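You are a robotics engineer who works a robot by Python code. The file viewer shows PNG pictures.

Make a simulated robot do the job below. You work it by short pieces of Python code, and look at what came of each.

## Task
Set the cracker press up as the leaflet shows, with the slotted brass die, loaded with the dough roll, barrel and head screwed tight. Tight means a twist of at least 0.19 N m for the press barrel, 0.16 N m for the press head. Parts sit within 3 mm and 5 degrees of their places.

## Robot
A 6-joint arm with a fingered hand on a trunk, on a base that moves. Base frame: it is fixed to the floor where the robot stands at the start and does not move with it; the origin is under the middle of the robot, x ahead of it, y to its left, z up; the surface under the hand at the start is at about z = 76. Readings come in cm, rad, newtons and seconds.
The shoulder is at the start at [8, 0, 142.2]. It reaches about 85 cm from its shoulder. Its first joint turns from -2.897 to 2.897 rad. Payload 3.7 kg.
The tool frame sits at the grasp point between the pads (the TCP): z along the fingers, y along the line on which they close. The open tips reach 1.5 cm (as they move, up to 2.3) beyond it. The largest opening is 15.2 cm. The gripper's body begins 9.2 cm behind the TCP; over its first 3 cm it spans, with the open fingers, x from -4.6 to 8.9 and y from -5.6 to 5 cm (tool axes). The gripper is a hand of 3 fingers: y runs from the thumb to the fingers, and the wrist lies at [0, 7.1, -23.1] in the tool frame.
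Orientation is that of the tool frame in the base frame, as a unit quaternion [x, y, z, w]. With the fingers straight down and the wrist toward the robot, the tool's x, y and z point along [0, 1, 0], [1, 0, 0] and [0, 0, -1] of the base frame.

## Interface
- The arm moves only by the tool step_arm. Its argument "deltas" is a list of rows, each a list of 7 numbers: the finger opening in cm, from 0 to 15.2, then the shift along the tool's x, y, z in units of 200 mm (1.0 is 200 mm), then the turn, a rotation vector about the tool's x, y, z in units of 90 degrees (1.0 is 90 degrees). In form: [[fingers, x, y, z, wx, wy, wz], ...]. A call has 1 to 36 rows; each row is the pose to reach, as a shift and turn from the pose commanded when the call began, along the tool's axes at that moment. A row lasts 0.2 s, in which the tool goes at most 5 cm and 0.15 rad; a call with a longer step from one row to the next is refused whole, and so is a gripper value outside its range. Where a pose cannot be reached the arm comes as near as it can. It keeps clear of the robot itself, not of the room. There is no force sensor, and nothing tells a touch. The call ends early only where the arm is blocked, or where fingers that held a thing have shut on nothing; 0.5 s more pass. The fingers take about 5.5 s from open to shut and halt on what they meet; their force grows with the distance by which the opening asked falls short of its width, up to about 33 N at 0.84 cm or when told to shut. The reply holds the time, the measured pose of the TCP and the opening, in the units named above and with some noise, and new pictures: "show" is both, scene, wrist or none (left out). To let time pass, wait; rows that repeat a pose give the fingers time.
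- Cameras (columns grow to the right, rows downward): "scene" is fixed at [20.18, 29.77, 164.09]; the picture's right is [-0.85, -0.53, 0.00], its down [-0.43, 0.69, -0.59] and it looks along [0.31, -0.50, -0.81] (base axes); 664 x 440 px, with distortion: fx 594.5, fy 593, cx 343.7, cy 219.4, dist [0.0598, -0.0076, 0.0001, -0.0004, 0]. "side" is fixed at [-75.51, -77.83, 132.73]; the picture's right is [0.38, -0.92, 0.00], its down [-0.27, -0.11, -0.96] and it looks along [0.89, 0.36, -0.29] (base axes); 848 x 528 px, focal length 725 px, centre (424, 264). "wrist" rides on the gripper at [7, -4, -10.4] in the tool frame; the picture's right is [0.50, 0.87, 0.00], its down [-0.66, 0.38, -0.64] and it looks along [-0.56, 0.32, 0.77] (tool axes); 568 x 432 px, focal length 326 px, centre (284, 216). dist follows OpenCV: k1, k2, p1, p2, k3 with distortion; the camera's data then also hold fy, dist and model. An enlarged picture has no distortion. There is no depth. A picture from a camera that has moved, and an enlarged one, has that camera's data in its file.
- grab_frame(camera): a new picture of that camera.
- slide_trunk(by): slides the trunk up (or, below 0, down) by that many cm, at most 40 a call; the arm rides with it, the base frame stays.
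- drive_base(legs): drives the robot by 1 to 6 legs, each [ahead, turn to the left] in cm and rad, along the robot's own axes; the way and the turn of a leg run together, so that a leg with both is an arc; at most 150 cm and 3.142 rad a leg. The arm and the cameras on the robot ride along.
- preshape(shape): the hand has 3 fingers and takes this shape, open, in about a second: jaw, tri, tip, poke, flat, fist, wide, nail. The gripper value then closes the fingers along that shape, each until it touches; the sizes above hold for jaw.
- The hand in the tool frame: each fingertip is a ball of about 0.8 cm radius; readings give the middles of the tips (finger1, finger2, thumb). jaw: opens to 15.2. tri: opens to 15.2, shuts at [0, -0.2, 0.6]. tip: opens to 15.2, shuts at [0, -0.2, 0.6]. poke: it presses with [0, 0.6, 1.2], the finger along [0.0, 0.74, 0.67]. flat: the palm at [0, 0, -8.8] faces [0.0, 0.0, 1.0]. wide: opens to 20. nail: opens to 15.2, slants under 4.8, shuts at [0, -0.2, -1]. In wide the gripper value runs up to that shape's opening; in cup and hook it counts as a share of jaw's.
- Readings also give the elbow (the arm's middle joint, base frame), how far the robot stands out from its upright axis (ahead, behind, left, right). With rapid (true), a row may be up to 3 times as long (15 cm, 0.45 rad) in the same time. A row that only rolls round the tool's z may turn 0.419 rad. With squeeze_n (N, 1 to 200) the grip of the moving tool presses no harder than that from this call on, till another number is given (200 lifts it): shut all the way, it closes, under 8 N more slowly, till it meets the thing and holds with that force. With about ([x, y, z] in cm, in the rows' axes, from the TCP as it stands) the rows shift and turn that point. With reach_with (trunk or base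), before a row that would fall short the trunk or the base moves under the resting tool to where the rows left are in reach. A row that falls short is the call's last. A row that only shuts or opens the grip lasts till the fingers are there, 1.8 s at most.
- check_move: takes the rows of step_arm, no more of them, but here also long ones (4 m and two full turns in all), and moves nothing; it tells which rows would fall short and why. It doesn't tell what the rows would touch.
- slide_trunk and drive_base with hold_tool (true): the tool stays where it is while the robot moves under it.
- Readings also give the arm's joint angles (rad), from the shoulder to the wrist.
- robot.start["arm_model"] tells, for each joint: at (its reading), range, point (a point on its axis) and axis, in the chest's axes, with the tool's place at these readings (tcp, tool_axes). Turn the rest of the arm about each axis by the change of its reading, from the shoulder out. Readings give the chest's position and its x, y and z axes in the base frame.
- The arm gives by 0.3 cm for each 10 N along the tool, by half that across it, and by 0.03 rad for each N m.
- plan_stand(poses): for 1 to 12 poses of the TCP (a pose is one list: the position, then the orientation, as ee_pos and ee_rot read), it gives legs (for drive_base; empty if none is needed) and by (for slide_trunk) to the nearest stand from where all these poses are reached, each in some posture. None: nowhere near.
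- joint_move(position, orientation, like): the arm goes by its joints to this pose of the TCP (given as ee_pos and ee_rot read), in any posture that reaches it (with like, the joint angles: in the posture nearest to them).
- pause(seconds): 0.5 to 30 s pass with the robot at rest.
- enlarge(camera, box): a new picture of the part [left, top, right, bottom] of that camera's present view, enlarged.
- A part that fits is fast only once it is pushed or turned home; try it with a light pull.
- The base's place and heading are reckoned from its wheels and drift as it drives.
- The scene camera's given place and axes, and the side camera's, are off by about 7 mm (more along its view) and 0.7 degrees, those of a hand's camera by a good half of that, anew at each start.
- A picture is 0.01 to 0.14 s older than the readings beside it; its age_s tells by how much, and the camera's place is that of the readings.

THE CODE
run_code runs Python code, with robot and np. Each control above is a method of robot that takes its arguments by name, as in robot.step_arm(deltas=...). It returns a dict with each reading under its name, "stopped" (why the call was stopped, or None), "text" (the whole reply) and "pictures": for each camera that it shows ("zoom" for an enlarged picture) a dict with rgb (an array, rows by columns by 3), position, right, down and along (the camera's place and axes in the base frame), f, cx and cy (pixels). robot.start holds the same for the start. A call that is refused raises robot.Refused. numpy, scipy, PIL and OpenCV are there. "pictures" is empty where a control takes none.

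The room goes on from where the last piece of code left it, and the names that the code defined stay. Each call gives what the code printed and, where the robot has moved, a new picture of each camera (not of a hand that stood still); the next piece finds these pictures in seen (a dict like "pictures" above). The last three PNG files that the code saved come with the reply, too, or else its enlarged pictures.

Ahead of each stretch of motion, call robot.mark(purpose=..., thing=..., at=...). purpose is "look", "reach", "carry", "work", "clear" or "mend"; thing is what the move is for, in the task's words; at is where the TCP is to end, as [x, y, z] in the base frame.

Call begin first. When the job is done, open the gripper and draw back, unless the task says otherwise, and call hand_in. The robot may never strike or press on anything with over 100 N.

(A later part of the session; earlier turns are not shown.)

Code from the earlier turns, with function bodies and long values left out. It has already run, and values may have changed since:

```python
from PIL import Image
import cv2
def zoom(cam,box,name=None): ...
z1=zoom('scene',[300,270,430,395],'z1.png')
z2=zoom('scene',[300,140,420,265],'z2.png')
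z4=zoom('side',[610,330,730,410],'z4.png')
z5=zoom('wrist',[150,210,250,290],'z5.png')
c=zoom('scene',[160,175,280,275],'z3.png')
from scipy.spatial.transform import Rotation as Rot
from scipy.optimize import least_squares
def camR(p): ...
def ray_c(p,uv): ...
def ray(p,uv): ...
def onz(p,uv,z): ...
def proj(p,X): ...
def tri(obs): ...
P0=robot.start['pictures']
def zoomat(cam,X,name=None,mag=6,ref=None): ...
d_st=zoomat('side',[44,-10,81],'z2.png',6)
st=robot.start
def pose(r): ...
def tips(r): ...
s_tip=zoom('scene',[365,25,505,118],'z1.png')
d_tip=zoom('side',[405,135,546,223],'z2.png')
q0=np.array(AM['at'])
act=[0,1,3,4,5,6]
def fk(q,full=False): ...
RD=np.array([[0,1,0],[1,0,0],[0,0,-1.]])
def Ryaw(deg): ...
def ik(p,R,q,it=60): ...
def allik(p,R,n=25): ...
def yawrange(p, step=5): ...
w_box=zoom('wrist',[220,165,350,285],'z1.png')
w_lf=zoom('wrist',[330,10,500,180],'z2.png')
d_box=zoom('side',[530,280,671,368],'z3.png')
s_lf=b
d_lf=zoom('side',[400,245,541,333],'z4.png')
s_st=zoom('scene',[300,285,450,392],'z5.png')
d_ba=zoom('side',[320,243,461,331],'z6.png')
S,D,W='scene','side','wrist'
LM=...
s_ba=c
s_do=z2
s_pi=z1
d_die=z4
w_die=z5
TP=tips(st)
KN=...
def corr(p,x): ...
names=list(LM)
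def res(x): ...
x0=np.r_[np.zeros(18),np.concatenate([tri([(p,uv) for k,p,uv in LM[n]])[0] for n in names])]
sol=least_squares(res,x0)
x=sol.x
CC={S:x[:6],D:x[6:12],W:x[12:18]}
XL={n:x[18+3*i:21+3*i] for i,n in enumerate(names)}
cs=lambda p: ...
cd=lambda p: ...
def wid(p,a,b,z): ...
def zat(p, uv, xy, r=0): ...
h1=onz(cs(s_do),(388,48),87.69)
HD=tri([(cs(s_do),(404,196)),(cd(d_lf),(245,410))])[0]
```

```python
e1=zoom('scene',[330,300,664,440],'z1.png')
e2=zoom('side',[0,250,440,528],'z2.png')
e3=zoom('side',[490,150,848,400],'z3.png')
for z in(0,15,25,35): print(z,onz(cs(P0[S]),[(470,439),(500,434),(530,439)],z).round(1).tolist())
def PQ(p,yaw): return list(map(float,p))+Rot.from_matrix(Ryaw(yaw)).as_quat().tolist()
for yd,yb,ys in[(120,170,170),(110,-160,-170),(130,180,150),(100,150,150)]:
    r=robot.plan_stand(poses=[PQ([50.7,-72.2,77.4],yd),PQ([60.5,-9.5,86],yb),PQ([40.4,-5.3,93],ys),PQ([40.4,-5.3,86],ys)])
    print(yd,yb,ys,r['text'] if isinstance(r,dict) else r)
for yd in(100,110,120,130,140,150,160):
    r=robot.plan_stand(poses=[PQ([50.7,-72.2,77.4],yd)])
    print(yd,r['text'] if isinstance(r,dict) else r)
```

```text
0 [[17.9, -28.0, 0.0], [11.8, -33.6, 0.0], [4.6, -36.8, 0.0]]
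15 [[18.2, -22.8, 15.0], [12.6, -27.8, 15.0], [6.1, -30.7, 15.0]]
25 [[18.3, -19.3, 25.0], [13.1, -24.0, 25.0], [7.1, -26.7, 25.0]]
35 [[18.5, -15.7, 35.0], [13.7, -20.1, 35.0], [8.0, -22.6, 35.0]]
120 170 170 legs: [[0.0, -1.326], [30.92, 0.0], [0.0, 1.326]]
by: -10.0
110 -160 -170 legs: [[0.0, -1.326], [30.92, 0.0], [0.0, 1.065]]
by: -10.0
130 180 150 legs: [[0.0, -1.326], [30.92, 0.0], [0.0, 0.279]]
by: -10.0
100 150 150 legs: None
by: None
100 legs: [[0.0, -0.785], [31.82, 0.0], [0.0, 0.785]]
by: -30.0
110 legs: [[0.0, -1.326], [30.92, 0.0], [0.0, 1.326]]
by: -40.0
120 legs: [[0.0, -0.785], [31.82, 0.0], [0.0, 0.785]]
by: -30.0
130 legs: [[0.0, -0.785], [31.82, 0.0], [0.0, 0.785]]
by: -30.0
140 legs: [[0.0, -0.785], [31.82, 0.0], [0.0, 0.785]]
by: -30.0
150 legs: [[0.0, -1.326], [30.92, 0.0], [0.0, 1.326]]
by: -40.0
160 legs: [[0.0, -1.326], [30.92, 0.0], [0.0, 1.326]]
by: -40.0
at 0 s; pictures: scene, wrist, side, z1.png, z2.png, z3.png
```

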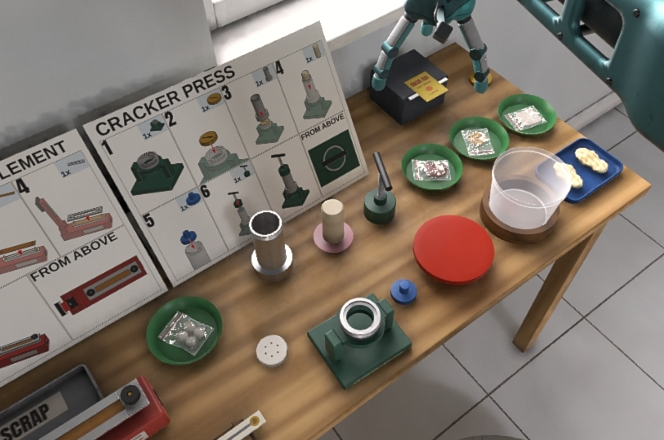

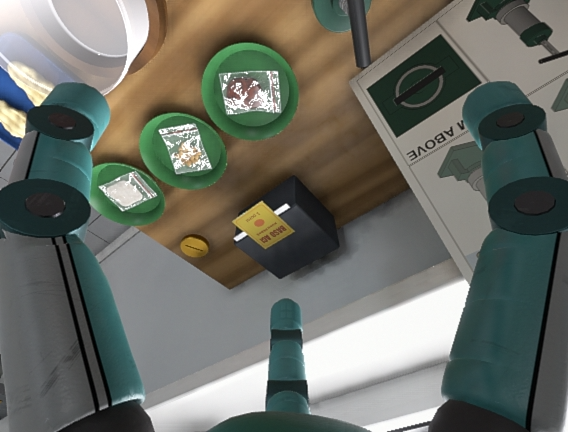

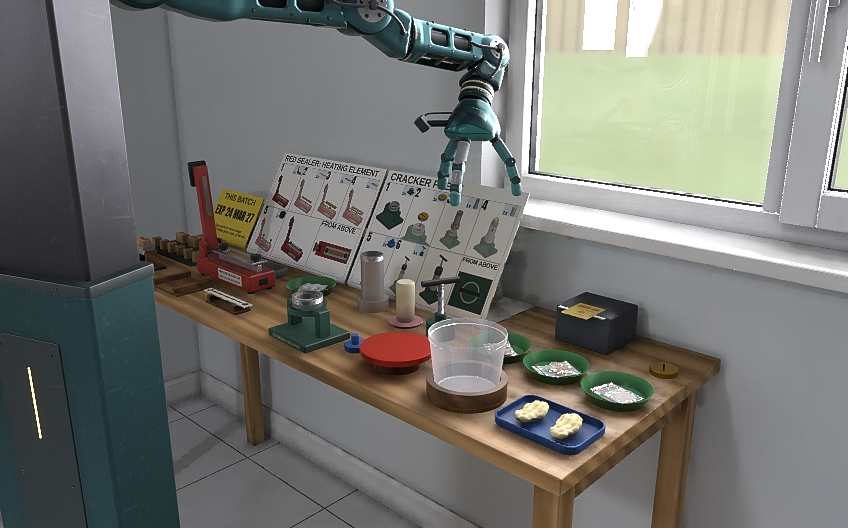

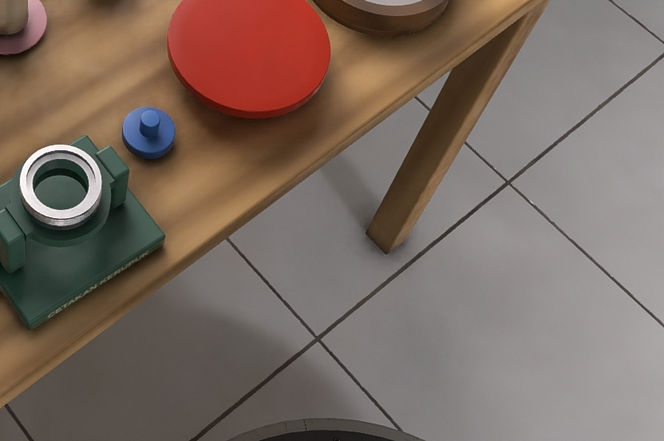

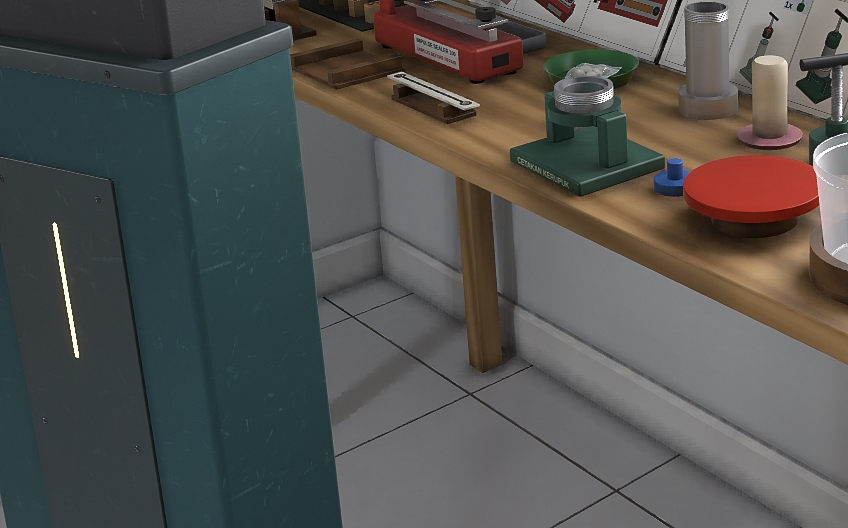

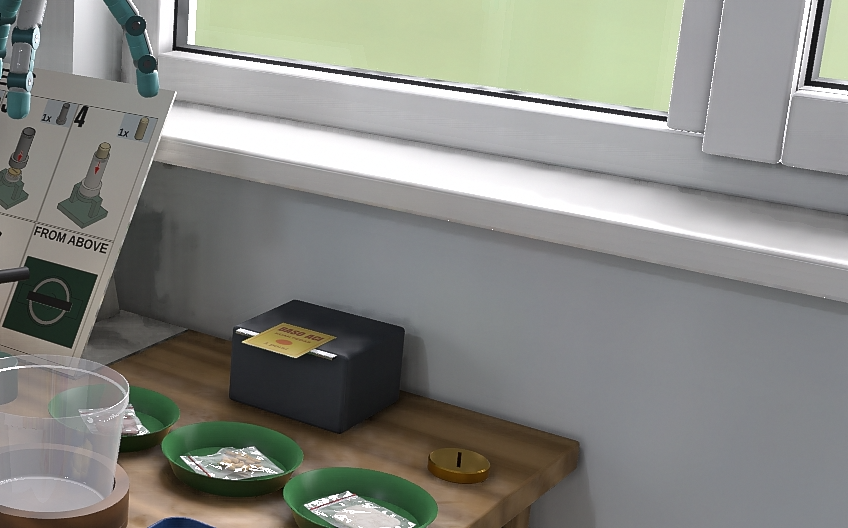

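```python
from scipy.interpolate import PchipInterpolator
rs=[robot.grab_frame(camera='wrist') for i in range(5)]
print(rs[0].keys());print(rs[0]['text'])
for r in rs: print(r.get('ee_pos'),r.get('ee_rot'),r.get('fingertips'))
CMD={'p':np.array([48.1,-36.0,107.1]),'R':Ryaw(0),'g':15.2}
def yawof(R): 
    M=R@RD.T; return np.degrees(np.arctan2(M[1,0]-M[0,1],M[0,0]+M[1,1]))
def rows_of(poses):
    p0,R0=CMD['p'],CMD['R']
    return [[float(g)]+list(map(float,R0.T@(p-p0)/20))+list(map(float,Rot.from_matrix(R0.T@R).as_rotvec()/(np.pi/2))) for p,R,g in poses]
def path(wps,v=4.0,w=0.135,ease=True):
    # wps: (x,y,z,yaw,opening); smooth curve from the commanded pose
    y0=yawof(CMD['R']);y0+=360*round((wps[0][3]-y0)/360)
    A=np.array([list(CMD['p'])+[y0,CMD['g']]]+[list(k) for k in wps],float)
    cost=lambda B:np.maximum(np.linalg.norm(np.diff(B[:,:3],axis=0),axis=1)/v,np.radians(np.abs(np.diff(B[:,3])))/w)+1e-6
    s=np.r_[0,np.cumsum(cost(A))]
    B=PchipInterpolator(s,A)(np.linspace(0,s[-1],600));sb=np.r_[0,np.cumsum(cost(B))];L=sb[-1]
    n=1
    while True:
        sp=np.ones(n)
        if ease:
            for i,f in enumerate((.4,.75)):
                if i<n: sp[i]=min(sp[i],f)
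            for i,f in enumerate((.3,.65)):
                if i<n: sp[-1-i]=min(sp[-1-i],f)
        if sp.sum()>=L: break
        n+=1
    ss=np.cumsum(sp)/sp.sum()*L
    Q=np.array([np.interp(ss,sb,B[:,k]) for k in range(5)]).T
    return [(q[:3],Ryaw(q[3]),q[4]) for q in Q]
LAST=st
def sim(poses,r=None,dz=0):
    r=r or LAST
    c=np.array(r['chest position'])+[0,0,dz];Rc=np.array(r['chest axes']).T;q=np.array(r['joint angles'])
    out=[]
    for p,R,g in poses:
        q,ok=ik(Rc.T@(p-c),Rc.T@R,q);out.append(np.r_[q[act],ok])
    return np.array(out)
P=path([(46,-46,103,112,8.0)])
print(sim(P))
print(robot.check_move(deltas=rows_of(P))['text'])
print('slot',onz(corr(w_die,CC[W]),[(206,191),(300,221)],77.28),onz(cd(d_die),[(381.5,272),(385.5,225)],77.28))
```

```text
dict_keys(['stopped', 'text', 'taken', 'pictures'])
taken
None None None
None None None
None None None
None None None
None None None
[[ 0.651  1.356  0.035 -0.457 -1.915 -0.74   0.   ]
 [ 0.65   1.391  0.035 -0.496 -1.827 -0.803  0.   ]
 [ 0.626  1.451  0.335 -2.732 -1.898  2.8    0.   ]
 [ 0.572  1.329  0.335 -2.174 -1.949  2.884  0.   ]
 [ 0.682  1.324  0.335 -1.168 -2.007  2.92   0.   ]
 [ 0.746  1.264  0.335 -0.655 -1.616  3.002  0.   ]
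 [ 0.733  1.262  0.335 -0.658 -1.559  3.002  0.   ]
 [ 0.725  1.258  0.335 -0.661 -1.485  3.002  0.   ]
 [ 0.721  1.252  0.335 -0.657 -1.408  3.002  0.   ]
 [ 0.713  1.415  0.035 -0.716 -1.175  3.002  0.   ]
 [ 0.73   1.216  0.38  -0.622 -1.277  3.002  0.   ]
 [ 0.746  1.21   0.362 -0.6   -1.189  3.002  0.   ]
 [ 0.769  0.99   0.809 -0.498 -1.305  3.002  0.   ]
 [ 0.79   0.918  0.932 -0.417 -1.286  3.002  0.   ]
 [ 0.814  0.871  1.003 -0.328 -1.254  3.002  0.   ]
 [ 0.831  0.849  1.03  -0.265 -1.232  3.002  0.   ]
 [ 0.839  0.841  1.039 -0.235 -1.221  3.002  0.   ]]
would fall short: row 3, 4, 5, 6, 7, 8, 9, 10, 11, 12, 13, 14, 15, 16, 17 (row 3: joint 3 at its end (1 is at the shoulder); short by 0.7 cm and 0.122 rad; another posture of the arm reaches the last pose; with reach_with the robot looks for a place from which the rows are in reach)
fingertips at the last pose, as now bent (base frame): [[37.6, -44.7, 102.4], [51.1, -39.3, 102.4], [49.1, -53.7, 102.4]]
slot [[ 49.14  -72.331  77.28 ]
 [ 52.281 -72.128  77.28 ]] [[ 49.049 -72.317  77.28 ]
 [ 52.192 -72.15   77.28 ]]
at 0 s; pictures: scene, wrist, side
```

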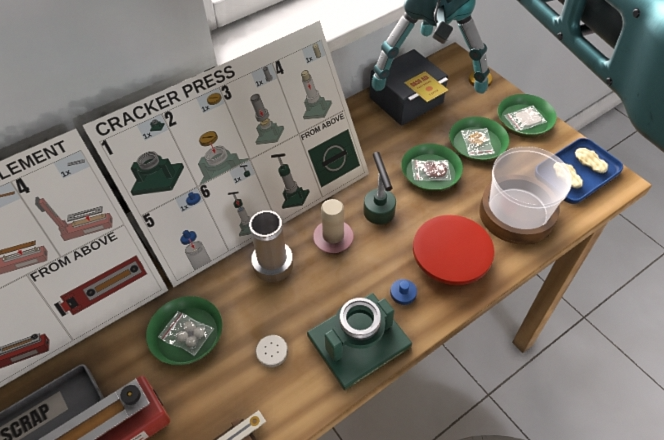

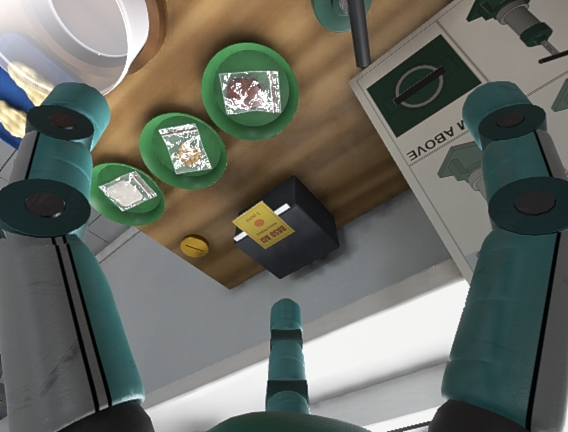

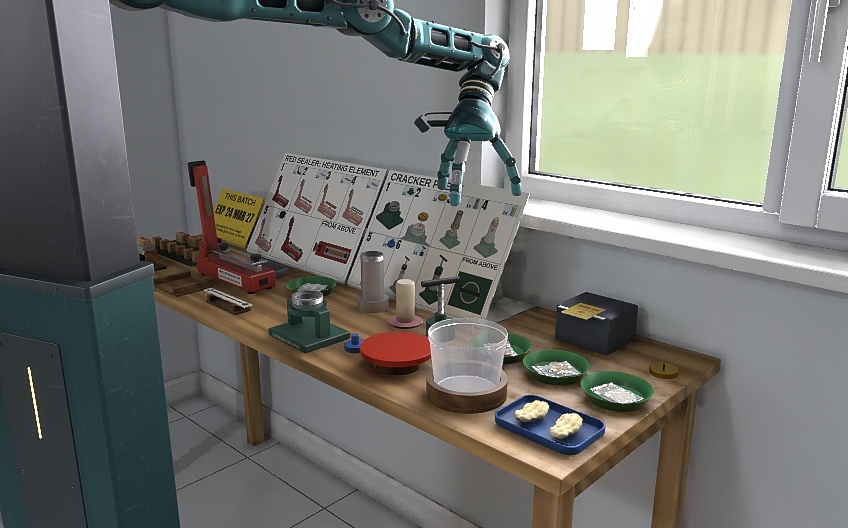

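```python
ch=np.array(st['chest position'])
sols=allik(np.array([46,-46,103])-ch,Ryaw(112),30);print(sols)
qT=[s for s in sols if s[3]>0.5][0]
for u in np.linspace(0,1,11):
    p,R=fk(q0+(qT-q0)*u);print(round(u,1),p+ch,R[:,2],round(yawof(R)))
# the drive under the resting hand
q=qT.copy()
for h,s in[(-20,0),(-40,0),(-60,0),(-82,0),(-82,8),(-82,16),(-82,23.5)]:
    Rc=Rot.from_euler('z',h,degrees=True).as_matrix();cc=ch+Rc@[s,0,0]
    q,ok=ik(Rc.T@(np.array([46,-46,103])-cc),Rc.T@Ryaw(112),q);print(h,s,q[act],ok)
for nm,p,y,cz in[('die',[50.7,-72.2,77.8],116.5,118),('die up',[50.7,-72.2,88],116.5,118),('die',[50.7,-72.2,77.8],116.5,122),('mid',[49,-45,93],145,122),('place',[40.4,-5.3,91],180,122),('place',[40.4,-5.3,86],180,122),('barrel',[60.5,-9.5,86],185,122),('barrel',[60.5,-9.5,93],185,122),('barrel',[60.5,-9.5,86],185,130)]:
    cc[2]=cz
    q2,ok=ik(Rc.T@(np.array(p)-cc),Rc.T@Ryaw(y),q);print(nm,cz,q2[act],ok)
```

```text
[array([ 0.84 ,  0.801,  0.   ,  1.094, -0.233, -1.236, -2.793])]
0.0 [ 48.07 -35.98 107.16] [-0. -0. -1.] 0
0.1 [ 49.762 -36.213 105.989] [ 0.093  0.083 -0.992] 10
0.2 [ 50.952 -36.49  105.137] [ 0.159  0.159 -0.975] 21
0.3 [ 51.618 -36.865 104.496] [ 0.195  0.223 -0.955] 32
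0.4 [ 51.782 -37.398 103.978] [ 0.205  0.27  -0.941] 44
0.5 [ 51.494 -38.142 103.526] [ 0.193  0.296 -0.935] 56
0.6 [ 50.83  -39.146 103.123] [ 0.164  0.296 -0.941] 68
0.7 [ 49.872 -40.441 102.792] [ 0.125  0.268 -0.955] 80
0.8 [ 48.703 -42.035 102.597] [ 0.081  0.208 -0.975] 92
0.9 [ 47.395 -43.906 102.63 ] [ 0.038  0.118 -0.992] 102
1.0 [ 46. -46. 103.] [ 0. -0. -1.] 112
-20 0 [ 0.448  0.741  1.215 -0.256 -1.305 -2.768] True
-40 0 [ 0.046  0.719  1.26  -0.286 -1.34  -2.726] True
-60 0 [-0.357  0.733  1.232 -0.32  -1.341 -2.673] True
-82 0 [-0.79   0.791  1.115 -0.354 -1.301 -2.608] True
-82 8 [-0.911  0.62   1.453 -0.41  -1.497 -2.567] True
-82 16 [-1.059  0.499  1.681 -0.488 -1.647 -2.5  ] True
-82 23.5 [-1.224  0.419  1.824 -0.575 -1.769 -2.417] True
die 118 [-0.755  0.899  0.857 -0.303 -1.123 -2.668] True
die up 118 [-0.755  0.987  1.063 -0.276 -1.405 -2.755] True
die 122 [-0.755  0.905  0.692 -0.331 -0.972 -2.611] True
mid 122 [-1.187  0.616  1.942 -0.244 -1.884 -2.932] True
place 122 [-2.164  0.55   1.974 -0.476 -1.927 -2.716] True
place 122 [-2.164  0.451  1.916 -0.456 -1.786 -2.642] True
barrel 122 [-1.839  0.848  1.125 -0.211 -1.306 -2.836] True
barrel 122 [-1.839  0.937  1.215 -0.205 -1.482 -2.874] True
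barrel 130 [-1.839  0.802  0.912 -0.235 -1.053 -2.775] True
at 0 s; pictures: none, as the robot has not moved
```

```python
LOG=[]
def show(r):
    global LAST
    LAST=r;LOG.append(r)
    p,R=pose(r)
    print('t',r['time'],'stopped',r['stopped'],'p',p,'yaw %.2f'%yawof(R),'z',R[:,2],'g',r['grip_width'])
    print(' tips',r['fingertips'],'q',r['joint angles'],'chest',r['chest position'],r['robot x, y, heading'])
    return r
robot.mark(purpose='reach',thing='slotted brass die',at=[50.7,-72.2,77.8])
r=show(robot.joint_move(position=[46,-46,103],orientation=Rot.from_matrix(Ryaw(112)).as_quat().tolist(),like=qT.tolist()))
print(r['text'])
```

```text
t 2.8 stopped None p [ 46.01 -45.95 102.95] yaw 112.01 z [ 0.004  0.003 -1.   ] g 15.17
 tips [[7.3, 4.21, 0.63], [-7.33, 4.21, 0.64], [-0.07, -8.44, 0.55]] q [0.841, 0.803, 0.0, 1.093, -0.229, -1.234, -2.794] chest [0.06, -0.09, 142.26] [-0.01, 0.07, -0.001]
time: 2.8
ee_pos: [46.01, -45.95, 102.95]
ee_rot: [-0.191, 0.982, 0.001, 0.002]
grip_width: 15.17
shape: jaw
fingertips: [[7.3, 4.21, 0.63], [-7.33, 4.21, 0.64], [-0.07, -8.44, 0.55]]
joint angles: [0.841, 0.803, 0.0, 1.093, -0.229, -1.234, -2.794]
elbow: [25.68, -20.09, 121.44]
trunk travel left (down, up): [-78.3, 5.7]
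robot x, y, heading: [-0.01, 0.07, -0.001]
stands out: [52.4, 26.8, 30.4, 55.0]
chest position: [0.06, -0.09, 142.26]
chest axes: [[1.0, 0.0, -0.0001], [0.0, 1.0, 0.0001], [0.0001, -0.0001, 1.0]]
at 3 s; pictures: scene, wrist, side
```

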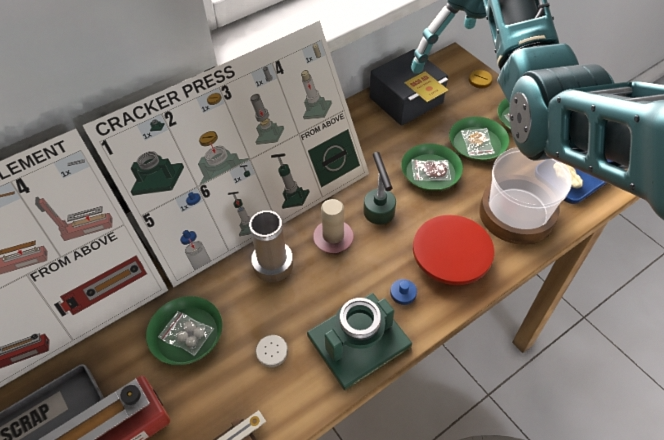

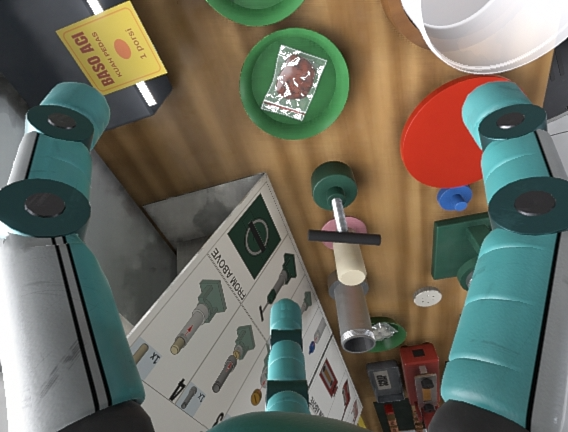

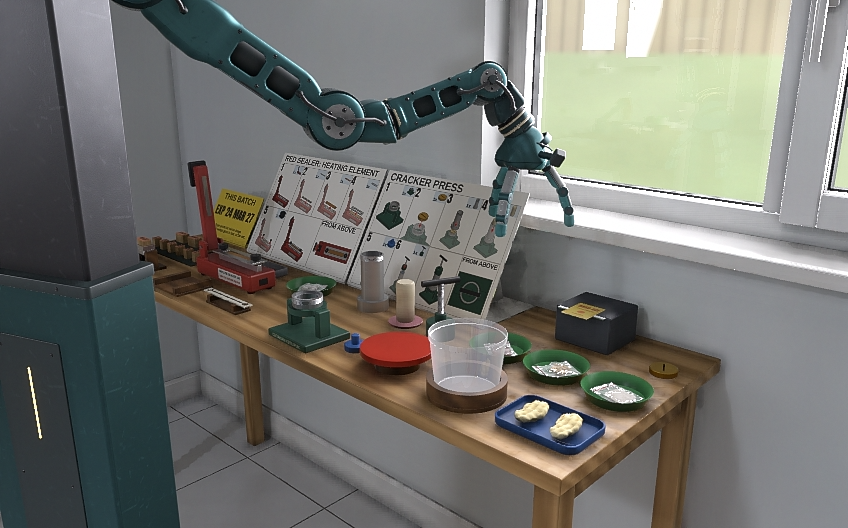

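```python
R1=r
w1a=zoom('wrist',[40,0,190,114],'z1.png')
w1b=zoom('wrist',[215,175,395,312],'z2.png')
w1c=zoom('wrist',[310,240,468,360],'z3.png')
p,R=pose(R1)
for k in(w1a,w1b,w1c,seen['wrist']): print(k['position'],k['along'],R.T@(k['position']-p),(R.T@camR(k)).T.ravel())
p,R=pose(st)
for k in(w_box,w_lf,P0[W]): print(k['position'],k['along'],R.T@(k['position']-p),(R.T@camR(k)).T.ravel())
```

```text
[ 41.07 -52.42 113.49] [ 0.398  0.51  -0.762] [  6.959  -4.134 -10.575] [ 0.501  0.866 -0.    -0.662  0.383 -0.644 -0.557  0.323  0.765]
[ 41.07 -52.42 113.49] [ 0.398  0.51  -0.762] [  6.959  -4.134 -10.575] [ 0.501  0.866 -0.    -0.662  0.383 -0.644 -0.557  0.323  0.765]
[ 41.07 -52.42 113.49] [ 0.398  0.51  -0.762] [  6.959  -4.134 -10.575] [ 0.501  0.866 -0.    -0.662  0.383 -0.644 -0.557  0.323  0.765]
[ 41.07 -52.42 113.49] [ 0.398  0.51  -0.762] [  6.959  -4.134 -10.575] [ 0.501  0.866 -0.    -0.662  0.383 -0.644 -0.557  0.323  0.765]
[ 44.01 -29.04 117.47] [ 0.321 -0.556 -0.766] [  6.945  -4.115 -10.406] [ 0.501  0.865  0.002 -0.664  0.386 -0.641 -0.555  0.32   0.768]
[ 44.01 -29.04 117.47] [ 0.321 -0.556 -0.766] [  6.945  -4.115 -10.406] [ 0.501  0.865  0.002 -0.664  0.386 -0.641 -0.555  0.32   0.768]
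[ 44.01 -29.04 117.47] [ 0.321 -0.556 -0.766] [  6.945  -4.115 -10.406] [ 0.501  0.865  0.002 -0.664  0.386 -0.641 -0.555  0.32   0.768]
at 3 s; pictures: z1.png, z2.png, z3.png
```

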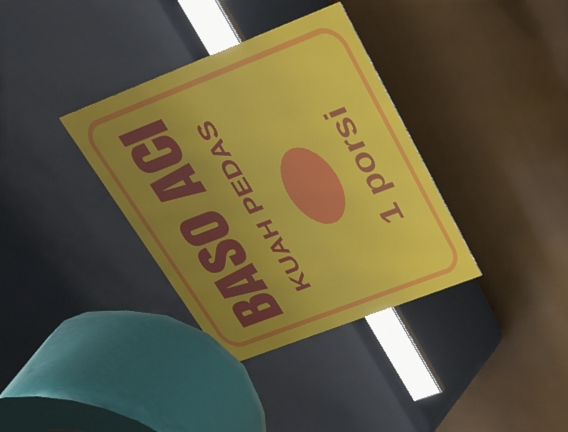

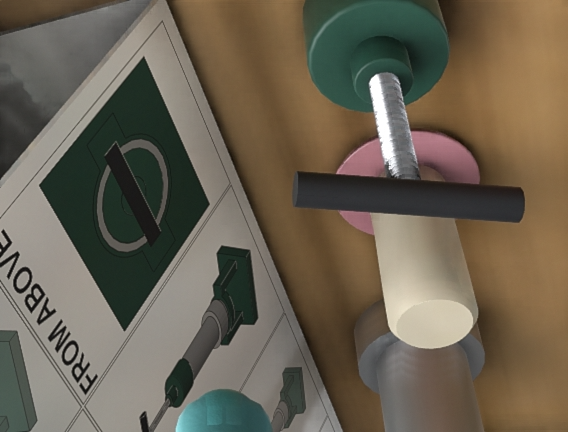

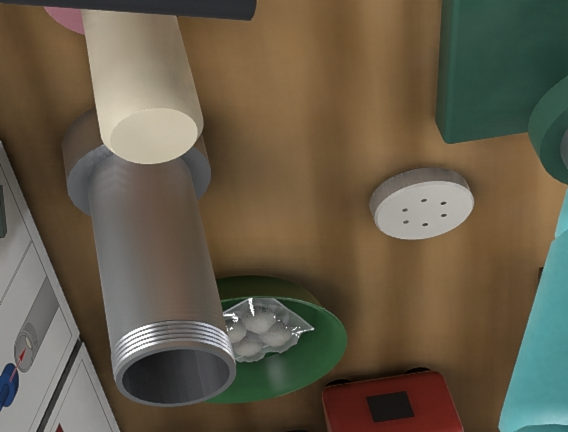

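```python
LM['cB'].append((W,w1a,(59,120)));LM['cC'].append((W,w1a,(340,2)));LM['cD'].append((W,w1a,(482,275)))
LM['gBR'].append((W,w1b,(144,56)));LM['gBL'].append((W,w1b,(210,205)));LM['gTL'].append((W,w1b,(125,331)));LM['gTR'].append((W,w1b,(39,186)))
LM['dough'].append((W,w1c,(154,136)));LM['barrel'].append((W,w1c,(175,375)))
robot.mark(purpose='reach',thing='slotted brass die',at=[50.7,-72.2,77.8])
r=show(robot.drive_base(legs=[[0,-1.431],[23.5,0]],hold_tool=True))
print(r['text'])
```

```text
t 19.8 stopped None p [ 45.91 -46.23 103.11] yaw 111.90 z [ 0.002  0.    -1.   ] g 15.17
 tips [[7.3, 4.21, 0.63], [-7.33, 4.21, 0.64], [-0.07, -8.44, 0.55]] q [-1.278, 0.456, 0.0, 1.765, -0.576, -1.752, -2.398] chest [2.26, -23.59, 142.17] [1.9, -23.42, -1.479]
time: 19.8
ee_pos: [45.91, -46.23, 103.11]
ee_rot: [-0.19, 0.982, 0.0, 0.001]
grip_width: 15.17
shape: jaw
fingertips: [[7.3, 4.21, 0.63], [-7.33, 4.21, 0.64], [-0.07, -8.44, 0.55]]
joint angles: [-1.278, 0.456, 0.0, 1.765, -0.576, -1.752, -2.398]
elbow: [20.85, -35.51, 112.83]
trunk travel left (down, up): [-78.2, 5.8]
robot x, y, heading: [1.9, -23.42, -1.479]
stands out: [35.8, 26.8, 48.5, 30.4]
chest position: [2.26, -23.59, 142.17]
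chest axes: [[0.092, -0.9958, 0.0003], [0.9958, 0.092, -0.0001], [0.0001, 0.0003, 1.0]]
at 20 s; pictures: scene, wrist, side
```

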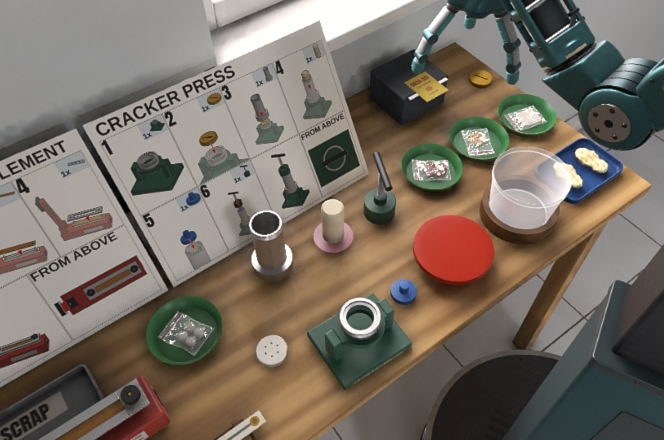

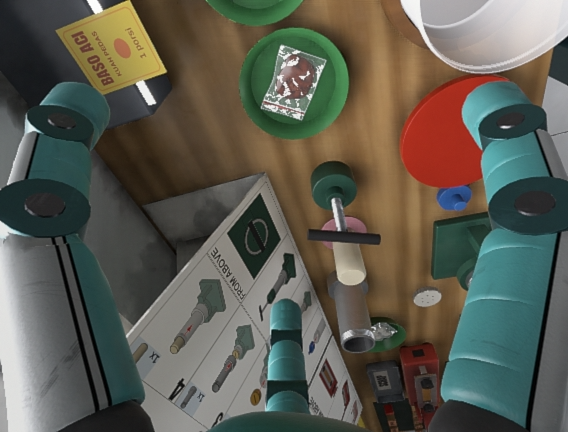

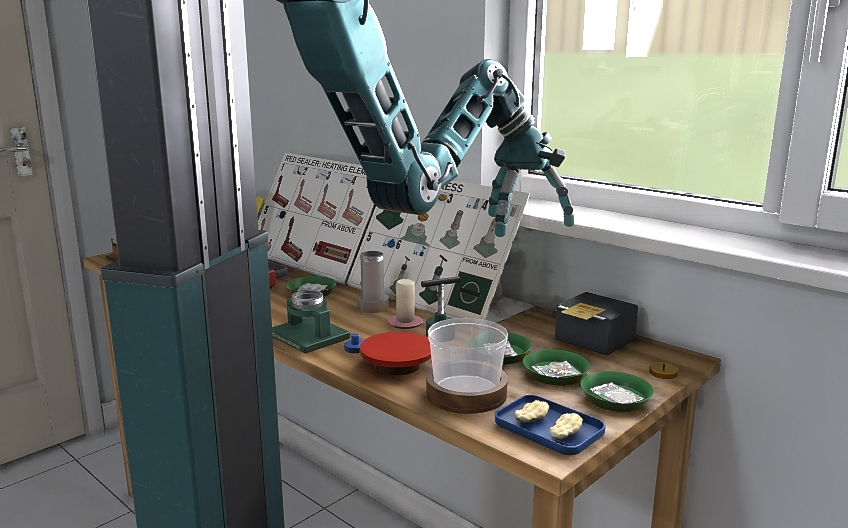

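```python
R2=r
w2a=zoom('wrist',[40,0,190,114]);w2b=zoom('wrist',[215,175,395,312]);w2c=zoom('wrist',[310,240,468,360])
print(w2a['position'],w2a['along'],w2a['right'],w1a['right'],seen['scene']['position'],seen['scene']['along'],seen['side']['position'])
def track(pa,pb,uv):
    ga=cv2.cvtColor(pa['rgb'],cv2.COLOR_RGB2GRAY);gb=cv2.cvtColor(pb['rgb'],cv2.COLOR_RGB2GRAY)
    o,s_,e=cv2.calcOpticalFlowPyrLK(ga,gb,np.array([[uv]],np.float32),None,winSize=(61,61),maxLevel=2)
    return o[0,0]
LM2=[]
for n in LM:
    for k,p,uv in LM[n]:
        for pa,pb in((w1a,w2a),(w1b,w2b),(w1c,w2c)):
            if p is pa:
                u2=track(pa,pb,uv);LM2.append((n,pb,u2));print(n,uv,u2-uv)
# wrist correction in the camera's own frame
def corrw(p,x):
    q=dict(p);R0=camR(p);R=R0@Rot.from_rotvec(x[3:]).as_matrix()
    q['position']=np.array(p['position'])+R0@x[:3];q['right'],q['down'],q['along']=R.T
    return q
def drift(X,d):
    return Rot.from_rotvec([0,0,d[2]]).apply(X-np.array([46,-46,0]))+[46+d[0],-46+d[1],0]
def res(x):
    C={S:x[:6],D:x[6:12],W:x[12:18]};r=[];d=x[-3:]
    for k,s in((S,1),(D,1),(W,.6)): r+=list(C[k][:3]/(.5*s))+list(C[k][3:]/(.008*s))
    for i,n in enumerate(names):
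        X=x[18+3*i:21+3*i]
        for k,p,uv in LM[n]: r+=list((proj((corrw if k==W else corr)(p,C[k]),X)-uv)/(1.5 if k==W else 1.0))
    for k,p,uv,X in KN: r+=list((proj(corr(p,C[k]),X)-uv)/4)
    for n,p,uv in LM2:
        i=names.index(n);r+=list((proj(corrw(p,C[W]),drift(x[18+3*i:21+3*i],d))-uv)/1.5)
    return np.array(r)
sol=least_squares(res,np.r_[x0,0,0,0]);x=sol.x
CC={S:x[:6],D:x[6:12],W:x[12:18]};DR=x[-3:]
print(CC,DR,sol.cost);print(np.round(sol.fun[18:],1))
XL={n:x[18+3*i:21+3*i] for i,n in enumerate(names)}
for n in XL: print(n,XL[n],drift(XL[n],DR))
cw=lambda p:corrw(p,CC[W])
Image.fromarray(w2b['rgb']).save('z1.png')
```

```text
[ 40.99 -52.58 113.46] [ 0.398  0.507 -0.765] [-0.788  0.616 -0.002] [-0.789  0.615 -0.001] [ 20.18  29.77 164.09] [ 0.31  -0.497 -0.81 ] [-75.51 -77.83 132.73]
cB (59, 120) [-0.944 -2.472]
cC (340, 2) [-1.359 -2.463]
cD (482, 275) [-1.623 -2.342]
gTL (125, 331) [-1.365 -0.742]
gBL (210, 205) [-1.245 -0.648]
gBR (144, 56) [-1.32  -0.956]
gTR (39, 186) [-1.534 -1.21 ]
barrel (175, 375) [-1.404 -0.324]
dough (154, 136) [-1.198 -0.709]
{'scene': array([ 0.574, -0.27 ,  0.476,  0.001, -0.003,  0.013]), 'side': array([ 0.696,  0.012, -0.315, -0.   ,  0.001,  0.004]), 'wrist': array([-0.088, -0.348, -0.756,  0.002,  0.003,  0.007])} [-0.152 -0.32  -0.002] 23.63574842187655
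[-0.   0.8 -0.1 -0.   0.4 -0.5 -0.2 -0.5  0.3  0.2 -0.2  0.1  0.7  0.2  0.5 -0.4  0.3 -0.1 -0.5  0.4 -0.1  0.6 -0.4  0.5 -0.7  0.3  0.5 -0.2  0.2  0.2  0.3
  1.   0.4 -0.6 -0.5 -0.7 -0.2 -0.   0.  -0.4  0.3 -0.1 -0.1 -1.3 -0.  -0.7 -1.1  0.3 -0.2  0.1 -0.6 -0.8 -0.4 -0.   0.4  0.8  0.  -1.   0.1 -0.1  0.  -0.1
  0.   0.   0.  -0.  -0.2 -0.3  0.3  1.  -0.1 -0.8  0.  -0.1 -0.3 -0.2 -0.6 -1.2 -0.  -0.2 -0.1  0.1  0.   0.6  0.3 -0.3  0.6 -0.6  0.  -0.5 -0.1 -0.8  0.4
  0.6  0.4  0.4  0.9  0.1 -0.5 -0.6 -0.3 -0.4  0.1  0.1 -0.2  1.   0.4  0.1 -0.2  0.4  0.2  0.3  0.9  2.   0.3  0.8]
cA [ 60.64  -54.741  83.739] [ 60.466 -55.097  83.739]
cB [ 58.703 -59.958  83.707] [ 58.515 -60.31   83.707]
cC [ 52.163 -57.517  83.677] [ 51.982 -57.852  83.677]
cD [ 54.106 -52.288  83.735] [ 53.938 -52.628  83.735]
gTL [ 65.413 -27.807  85.623] [ 65.306 -28.175  85.623]
gBL [ 61.811 -26.431  79.025] [ 61.707 -26.79   79.025]
gBR [ 58.675 -34.88   78.946] [ 58.55  -35.231  78.946]
gTR [ 62.265 -36.205  85.579] [ 62.137 -36.565  85.579]
die [ 50.56  -71.871  77.29 ] [ 50.343 -72.202  77.29 ]
ring [40.362 -5.151 85.314] [40.311 -5.457 85.314]
barrel [60.479 -9.34  88.736] [60.417 -9.696 88.736]
dough [ 54.806 -19.726  85.45 ] [ 54.719 -20.068  85.45 ]
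piston [ 38.711 -16.426  79.316] [ 38.632 -16.727  79.316]
hend [ 48.005 -26.358  87.828] [ 47.902 -26.683  87.828]
at 20 s; pictures: z1.png
```

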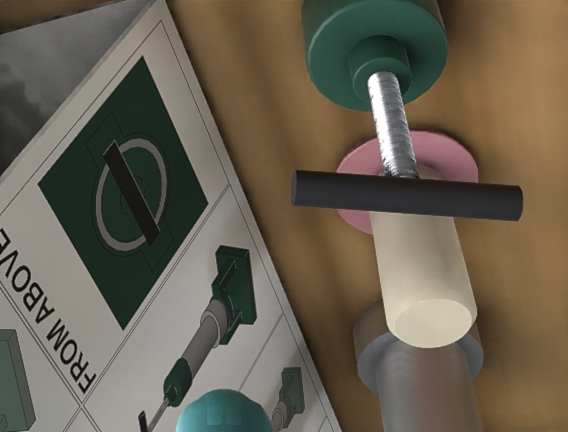

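```python
def setcmd(r,g=None):
    p,R=pose(r);CMD['p']=p;CMD['R']=Ryaw(yawof(R))
    if g is not None: CMD['g']=g
def run(P,check=True,**kw):
    rows=rows_of(P)
    if check:
        t=robot.check_move(deltas=rows)['text']
        if 'would fall short' in t: print('NOT RUN:',t);print(sim(P));return None
    r=robot.step_arm(deltas=rows,**kw)
    CMD['p'],CMD['R'],CMD['g']=P[-1][0].copy(),P[-1][1].copy(),P[-1][2]
    show(r);p,R=pose(r)
    print(' rows',len(P),'err',p-CMD['p'],Rot.from_matrix(R@CMD['R'].T).as_rotvec())
    return r
def trunk(by):
    r=robot.slide_trunk(by=by);CMD['p']=CMD['p']+[0,0,by];show(r);print(' err',pose(r)[0]-CMD['p']);return r
setcmd(R2,15.2);CMD['p']=np.array([45.91,-46.2,103.07])
robot.mark(purpose='reach',thing='slotted brass die',at=[50.4,-72.2,77.8])
r=run(path([(50.4,-72.2,104,116.5,7.5)]))
if r: r=trunk(-22)
```

```text
t 22.1 stopped None p [ 50.43 -72.3  103.92] yaw 116.49 z [ 0.  0. -1.] g 7.47
 tips [[3.82, 2.25, 0.56], [-3.87, 2.23, 0.62], [0.05, -4.59, 0.58]] q [-0.817, 0.948, 0.0, 0.827, -0.309, -1.145, -2.658] chest [2.27, -23.62, 142.17] [1.89, -23.4, -1.479]
 rows 9 err [ 0.03 -0.1  -0.08] [ 0.  0. -0.]
t 25.2 stopped None p [ 50.5  -72.36  81.92] yaw 116.49 z [ 0.    -0.002 -1.   ] g 7.5
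 tips [[3.87, 2.29, 0.63], [-4.0, 2.24, 0.58], [0.05, -4.59, 0.58]] q [-0.819, 0.946, 0.0, 0.831, -0.311, -1.145, -2.656] chest [2.31, -23.65, 120.25] [1.89, -23.4, -1.479]
 err [ 0.1  -0.16 -0.08]
at 25 s; pictures: scene, wrist, side
```

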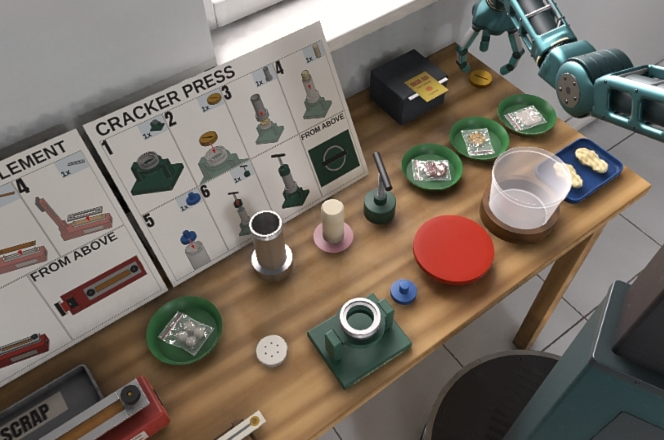

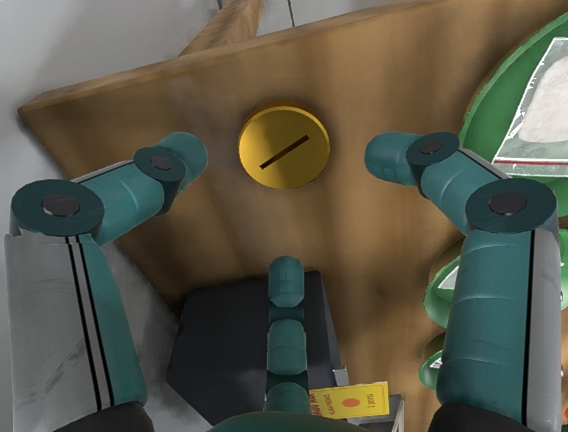

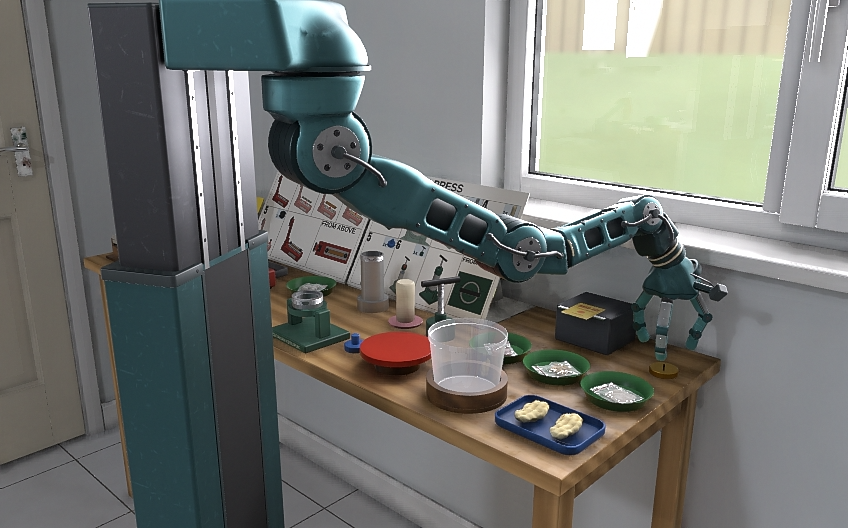

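```python
R3=r
w3=zoom('wrist',[205,88,363,208],'z1.png')
d3=zoomat('side',[50.5,-72,80.5],'z2.png')
s3=zoomat('scene',[50.5,-72,80.5],'z3.png')
def undrift(X,d=None):
    d=DR if d is None else d
    return Rot.from_rotvec([0,0,-d[2]]).apply(np.array(X,float)-[46+d[0],-46+d[1],0])+[46,-46,0]
print(tips(R3),proj(cd(d3),undrift(tips(R3))),proj(cs(s3),undrift(tips(R3))))
print(proj(cw(w3),drift(XL['die'],DR)),w3['position'],w3['f'])
```

```text
[[ 46.015 -72.038  81.287]
 [ 53.081 -68.572  81.334]
 [ 52.503 -76.492  81.349]] [[420.561 287.165]
 [322.058 178.694]
 [598.688 225.022]] [[499.321 276.28 ]
 [272.593 259.098]
 [383.158 142.046]]
[302.331 252.076] [ 46.01 -79.14  92.43] 1173.0
at 25 s; pictures: z1.png, z2.png, z3.png
```

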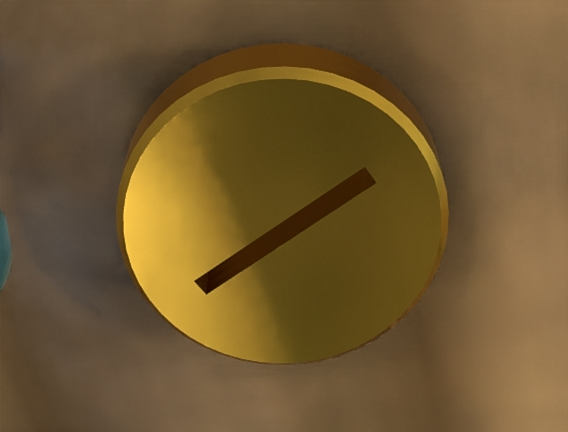

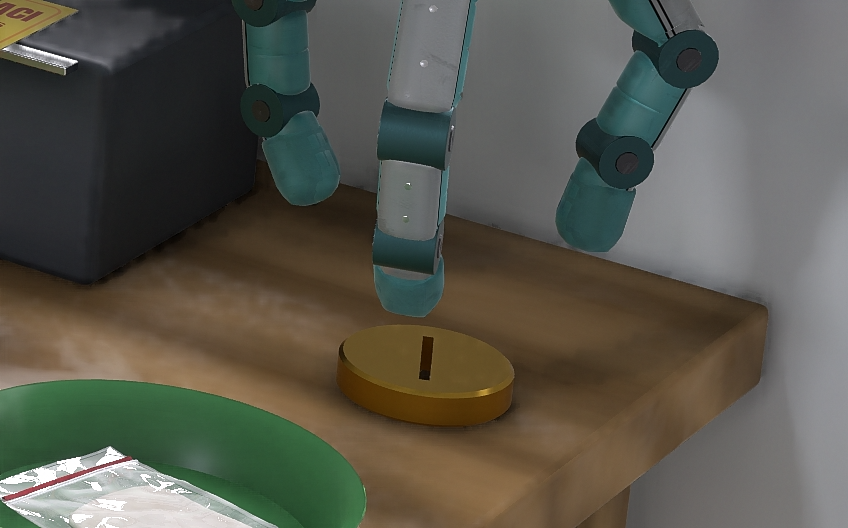

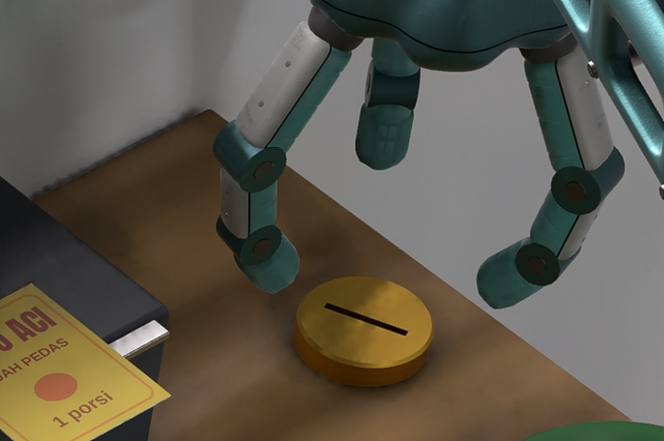

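```python
LM['die']+=[(D,d3,(426.5,358)),(S,s3,(366,319))]
LM['sl1']=[(D,d3,(425,380)),(S,s3,(407,333)),(W,w_die,(206,191))]
LM['sl2']=[(D,d3,(428,336.5)),(S,s3,(325,305.5)),(W,w_die,(300,221))]
LM2+=[('sl1',w3,np.array([371,174.5])),('sl2',w3,np.array([200.5,287.5]))]
T3=tips(R3)
KN2=[(D,d3,(409,288),T3[0]),(D,d3,(309,178),T3[1]),(D,d3,(590,223),T3[2]),(S,s3,(504,283),T3[0]),(S,s3,(273,268),T3[1]),(S,s3,(383,145),T3[2])]
wf3=seen['wrist']
KW=[(wf3,(386,157),T3[0]),(wf3,(186,155),T3[1]),(wf3,(286,272),T3[2])]
def bundle():
    global CC,DR,XL,XN
    names=list(LM)
    key=lambda p:tuple(np.round(p['position'],2))
    keys=sorted({key(p) for n in LM for k,p,uv in LM[n] if k==W}|{key(p) for n,p,uv in LM2})
    N=len(names)
    def res(x):
        C={S:x[:6],D:x[6:12],W:x[12:18]};r=[];d=x[18:21]
        E={k:x[21+3*N+6*i:27+3*N+6*i] for i,k in enumerate(keys)}
        for k,s in((S,1),(D,1),(W,.7)): r+=list(C[k][:3]/(.5*s))+list(C[k][3:]/(.008*s))
        r+=list(d/[1,1,.02])
        for e in E.values(): r+=list(e[:3]/.05)+list(e[3:]/.0015)
        cache={}
        def cam(k,p):
            if id(p) not in cache: cache[id(p)]=corrw(p,C[W]+E[key(p)]) if k==W else corr(p,C[k])
            return cache[id(p)]
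        X={n:x[21+3*i:24+3*i] for i,n in enumerate(names)}
        for n in names:
            for k,p,uv in LM[n]: r+=list((proj(cam(k,p),X[n])-uv)/0.8)
        for k,p,uv,Y in KN: r+=list((proj(cam(k,p),Y)-uv)/4)
        for k,p,uv,Y in KN2: r+=list((proj(cam(k,p),undrift(Y,d))-uv)/3.5)
        for p,uv,Y in KW: r+=list((proj(corrw(p,C[W]),Y)-uv)/3)
        for n,p,uv in LM2: r+=list((proj(cam(W,p),drift(X[n],d))-uv)/0.8)
        return np.array(r)
    x0=np.r_[CC[S],CC[D],CC[W],DR,np.concatenate([XL[n] if n in XL else tri([(p,uv) for k,p,uv in LM[n]])[0] for n in names]),np.zeros(6*len(keys))]
    sol=least_squares(res,x0,method='lm');x=sol.x
    CC={S:x[:6],D:x[6:12],W:x[12:18]};DR=x[18:21]
    XL={n:x[21+3*i:24+3*i] for i,n in enumerate(names)};XN={n:drift(XL[n],DR) for n in XL}
    print(CC,DR,'cost',sol.cost,'max',np.abs(sol.fun).max())
    for n in XN:
        if n[0] not in 'cg' or n=='cA': print(n,XN[n])
bundle()
print((XN['sl1']+XN['sl2'])/2,np.degrees(np.arctan2(*(XN['sl2']-XN['sl1'])[[1,0]])))
for k,p,uv,Y in KN2: print(proj(corr(p,CC[k]),undrift(Y))-uv)
for p,uv,Y in KW: print(proj(cw(p),Y)-uv)
print('die bottom',zat(cd(d3),(423,425),XL['die'],2.5),'D',wid(cw(w3),(116,215),(449,215),XN['die'][2]-.1))
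```

```text
{'scene': array([ 0.126,  0.769,  1.077, -0.002, -0.004,  0.012]), 'side': array([-0.931, -1.5  , -0.208,  0.002, -0.002,  0.01 ]), 'wrist': array([-0.42 , -0.403, -1.434, -0.002,  0.01 ,  0.008])} [ 0.013 -0.288 -0.002] cost 2524.5413614710005 max 37.95766140558908
cA [ 60.705 -55.277  83.767]
die [ 50.518 -72.659  77.181]
ring [40.241 -4.991 85.293]
barrel [60.504 -9.206 88.902]
dough [ 54.777 -19.744  85.532]
piston [ 38.584 -16.447  79.189]
hend [ 47.971 -26.51   87.842]
sl1 [ 48.906 -72.764  77.16 ]
sl2 [ 52.155 -72.585  77.156]
[ 50.531 -72.675  77.158] 3.1565764124260025
[-6.507 -3.968]
[-1.089 -0.091]
[-9.305  0.72 ]
[-7.208  0.77 ]
[-0.697 -1.424]
[-1.218  6.048]
[-2.422  4.478]
[102.294 113.873]
[ -89.636 -111.382]
die bottom 76.09 D 5.11
at 25 s; pictures: none, as the robot has not moved
```

```python
KW=[(wf3,(386,157),T3[0]),(wf3,(186,155),T3[2]),(wf3,(286,272),T3[1])]
bundle()
print((XN['sl1']+XN['sl2'])/2,np.degrees(np.arctan2(*(XN['sl2']-XN['sl1'])[[1,0]])))
for k,p,uv,Y in KN2: print(proj(corr(p,CC[k]),undrift(Y))-uv)
for p,uv,Y in KW: print(proj(cw(p),Y)-uv)
print('die bottom',zat(cd(d3),(423,425),XL['die'],2.5),'D',wid(cw(w3),(116,215),(449,215),XN['die'][2]-.1))
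```

```text
{'scene': array([ 0.484,  0.254,  0.55 , -0.002, -0.003,  0.012]), 'side': array([ 0.043, -0.107, -0.038, -0.003,  0.001,  0.003]), 'wrist': array([-0.164, -0.266, -0.819,  0.003,  0.002,  0.006])} [ 0.002 -0.319 -0.002] cost 32.90510820037765 max 2.340516589890341
cA [ 60.697 -55.286  83.664]
die [ 50.539 -72.495  77.195]
ring [40.446 -5.369 85.102]
barrel [60.662 -9.631 88.538]
dough [ 54.923 -20.058  85.285]
piston [ 38.756 -16.716  79.104]
hend [ 48.072 -26.702  87.69 ]
sl1 [ 48.955 -72.591  77.178]
sl2 [ 52.141 -72.421  77.162]
[ 50.548 -72.506  77.17 ] 3.0483791477991984
[ 0.875 -1.568]
[3.451 0.168]
[-2.59   1.979]
[-3.733 -1.602]
[ 1.371 -3.95 ]
[1.338 2.78 ]
[-1.251  0.361]
[2.784 1.411]
[ 0.206 -1.995]
die bottom 76.14 D 4.97
at 25 s; pictures: none, as the robot has not moved
```

```python
CMD['p']=CMD['p']+[0.07,-0.13,-0.07]   # book-keeping: commanded pose as the readings show it
def grip(P,g,n=1): return P+[(P[-1][0],P[-1][1],g)]*n
def here(): return [(CMD['p'].copy(),CMD['R'].copy(),CMD['g'])]
def circ(r):
    T=np.array(r['fingertips']);A=np.c_[2*T[:,:2],np.ones(3)];s=np.linalg.solve(A,(T[:,:2]**2).sum(1))
    p,R=pose(r);c=np.r_[s[:2],T[:,2].mean()]
    print(' tip circle centre (tool)',c,'r %.2f'%np.sqrt(s[2]+s[0]**2+s[1]**2),'base',p+R@c);return c
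robot.mark(purpose='reach',thing='slotted brass die',at=[50.55,-72.5,77.5])
P=path([(50.55,-72.5,77.5,116.5,6.3)],v=1.6)
r=run(grip(P,0),squeeze_n=14)
circ(r)
w4=zoom('wrist',[174,110,394,277],'z1.png')
d4=zoomat('side',[50.5,-72,79],'z2.png')
s4=zoomat('scene',[50.5,-72,79],'z3.png')
```

```text
t 28.0 stopped None p [ 50.59 -72.54  77.4 ] yaw 116.49 z [ 0.    -0.002 -1.   ] g 4.52
 tips [[2.81, 1.59, 0.55], [-2.52, 1.38, 0.43], [0.04, -3.02, 0.63]] q [-0.819, 0.967, 0.0, 0.614, -0.347, -0.96, -2.585] chest [2.3, -23.64, 120.25] [1.89, -23.4, -1.479]
 rows 6 err [ 0.04 -0.04 -0.1 ] [-0.002 -0.    -0.   ]
 tip circle centre (tool) [0.203 0.019 0.537] r 3.04 base [ 50.4   -72.614  76.863]
at 28 s; pictures: scene, wrist, side, z1.png, z2.png, z3.png
```

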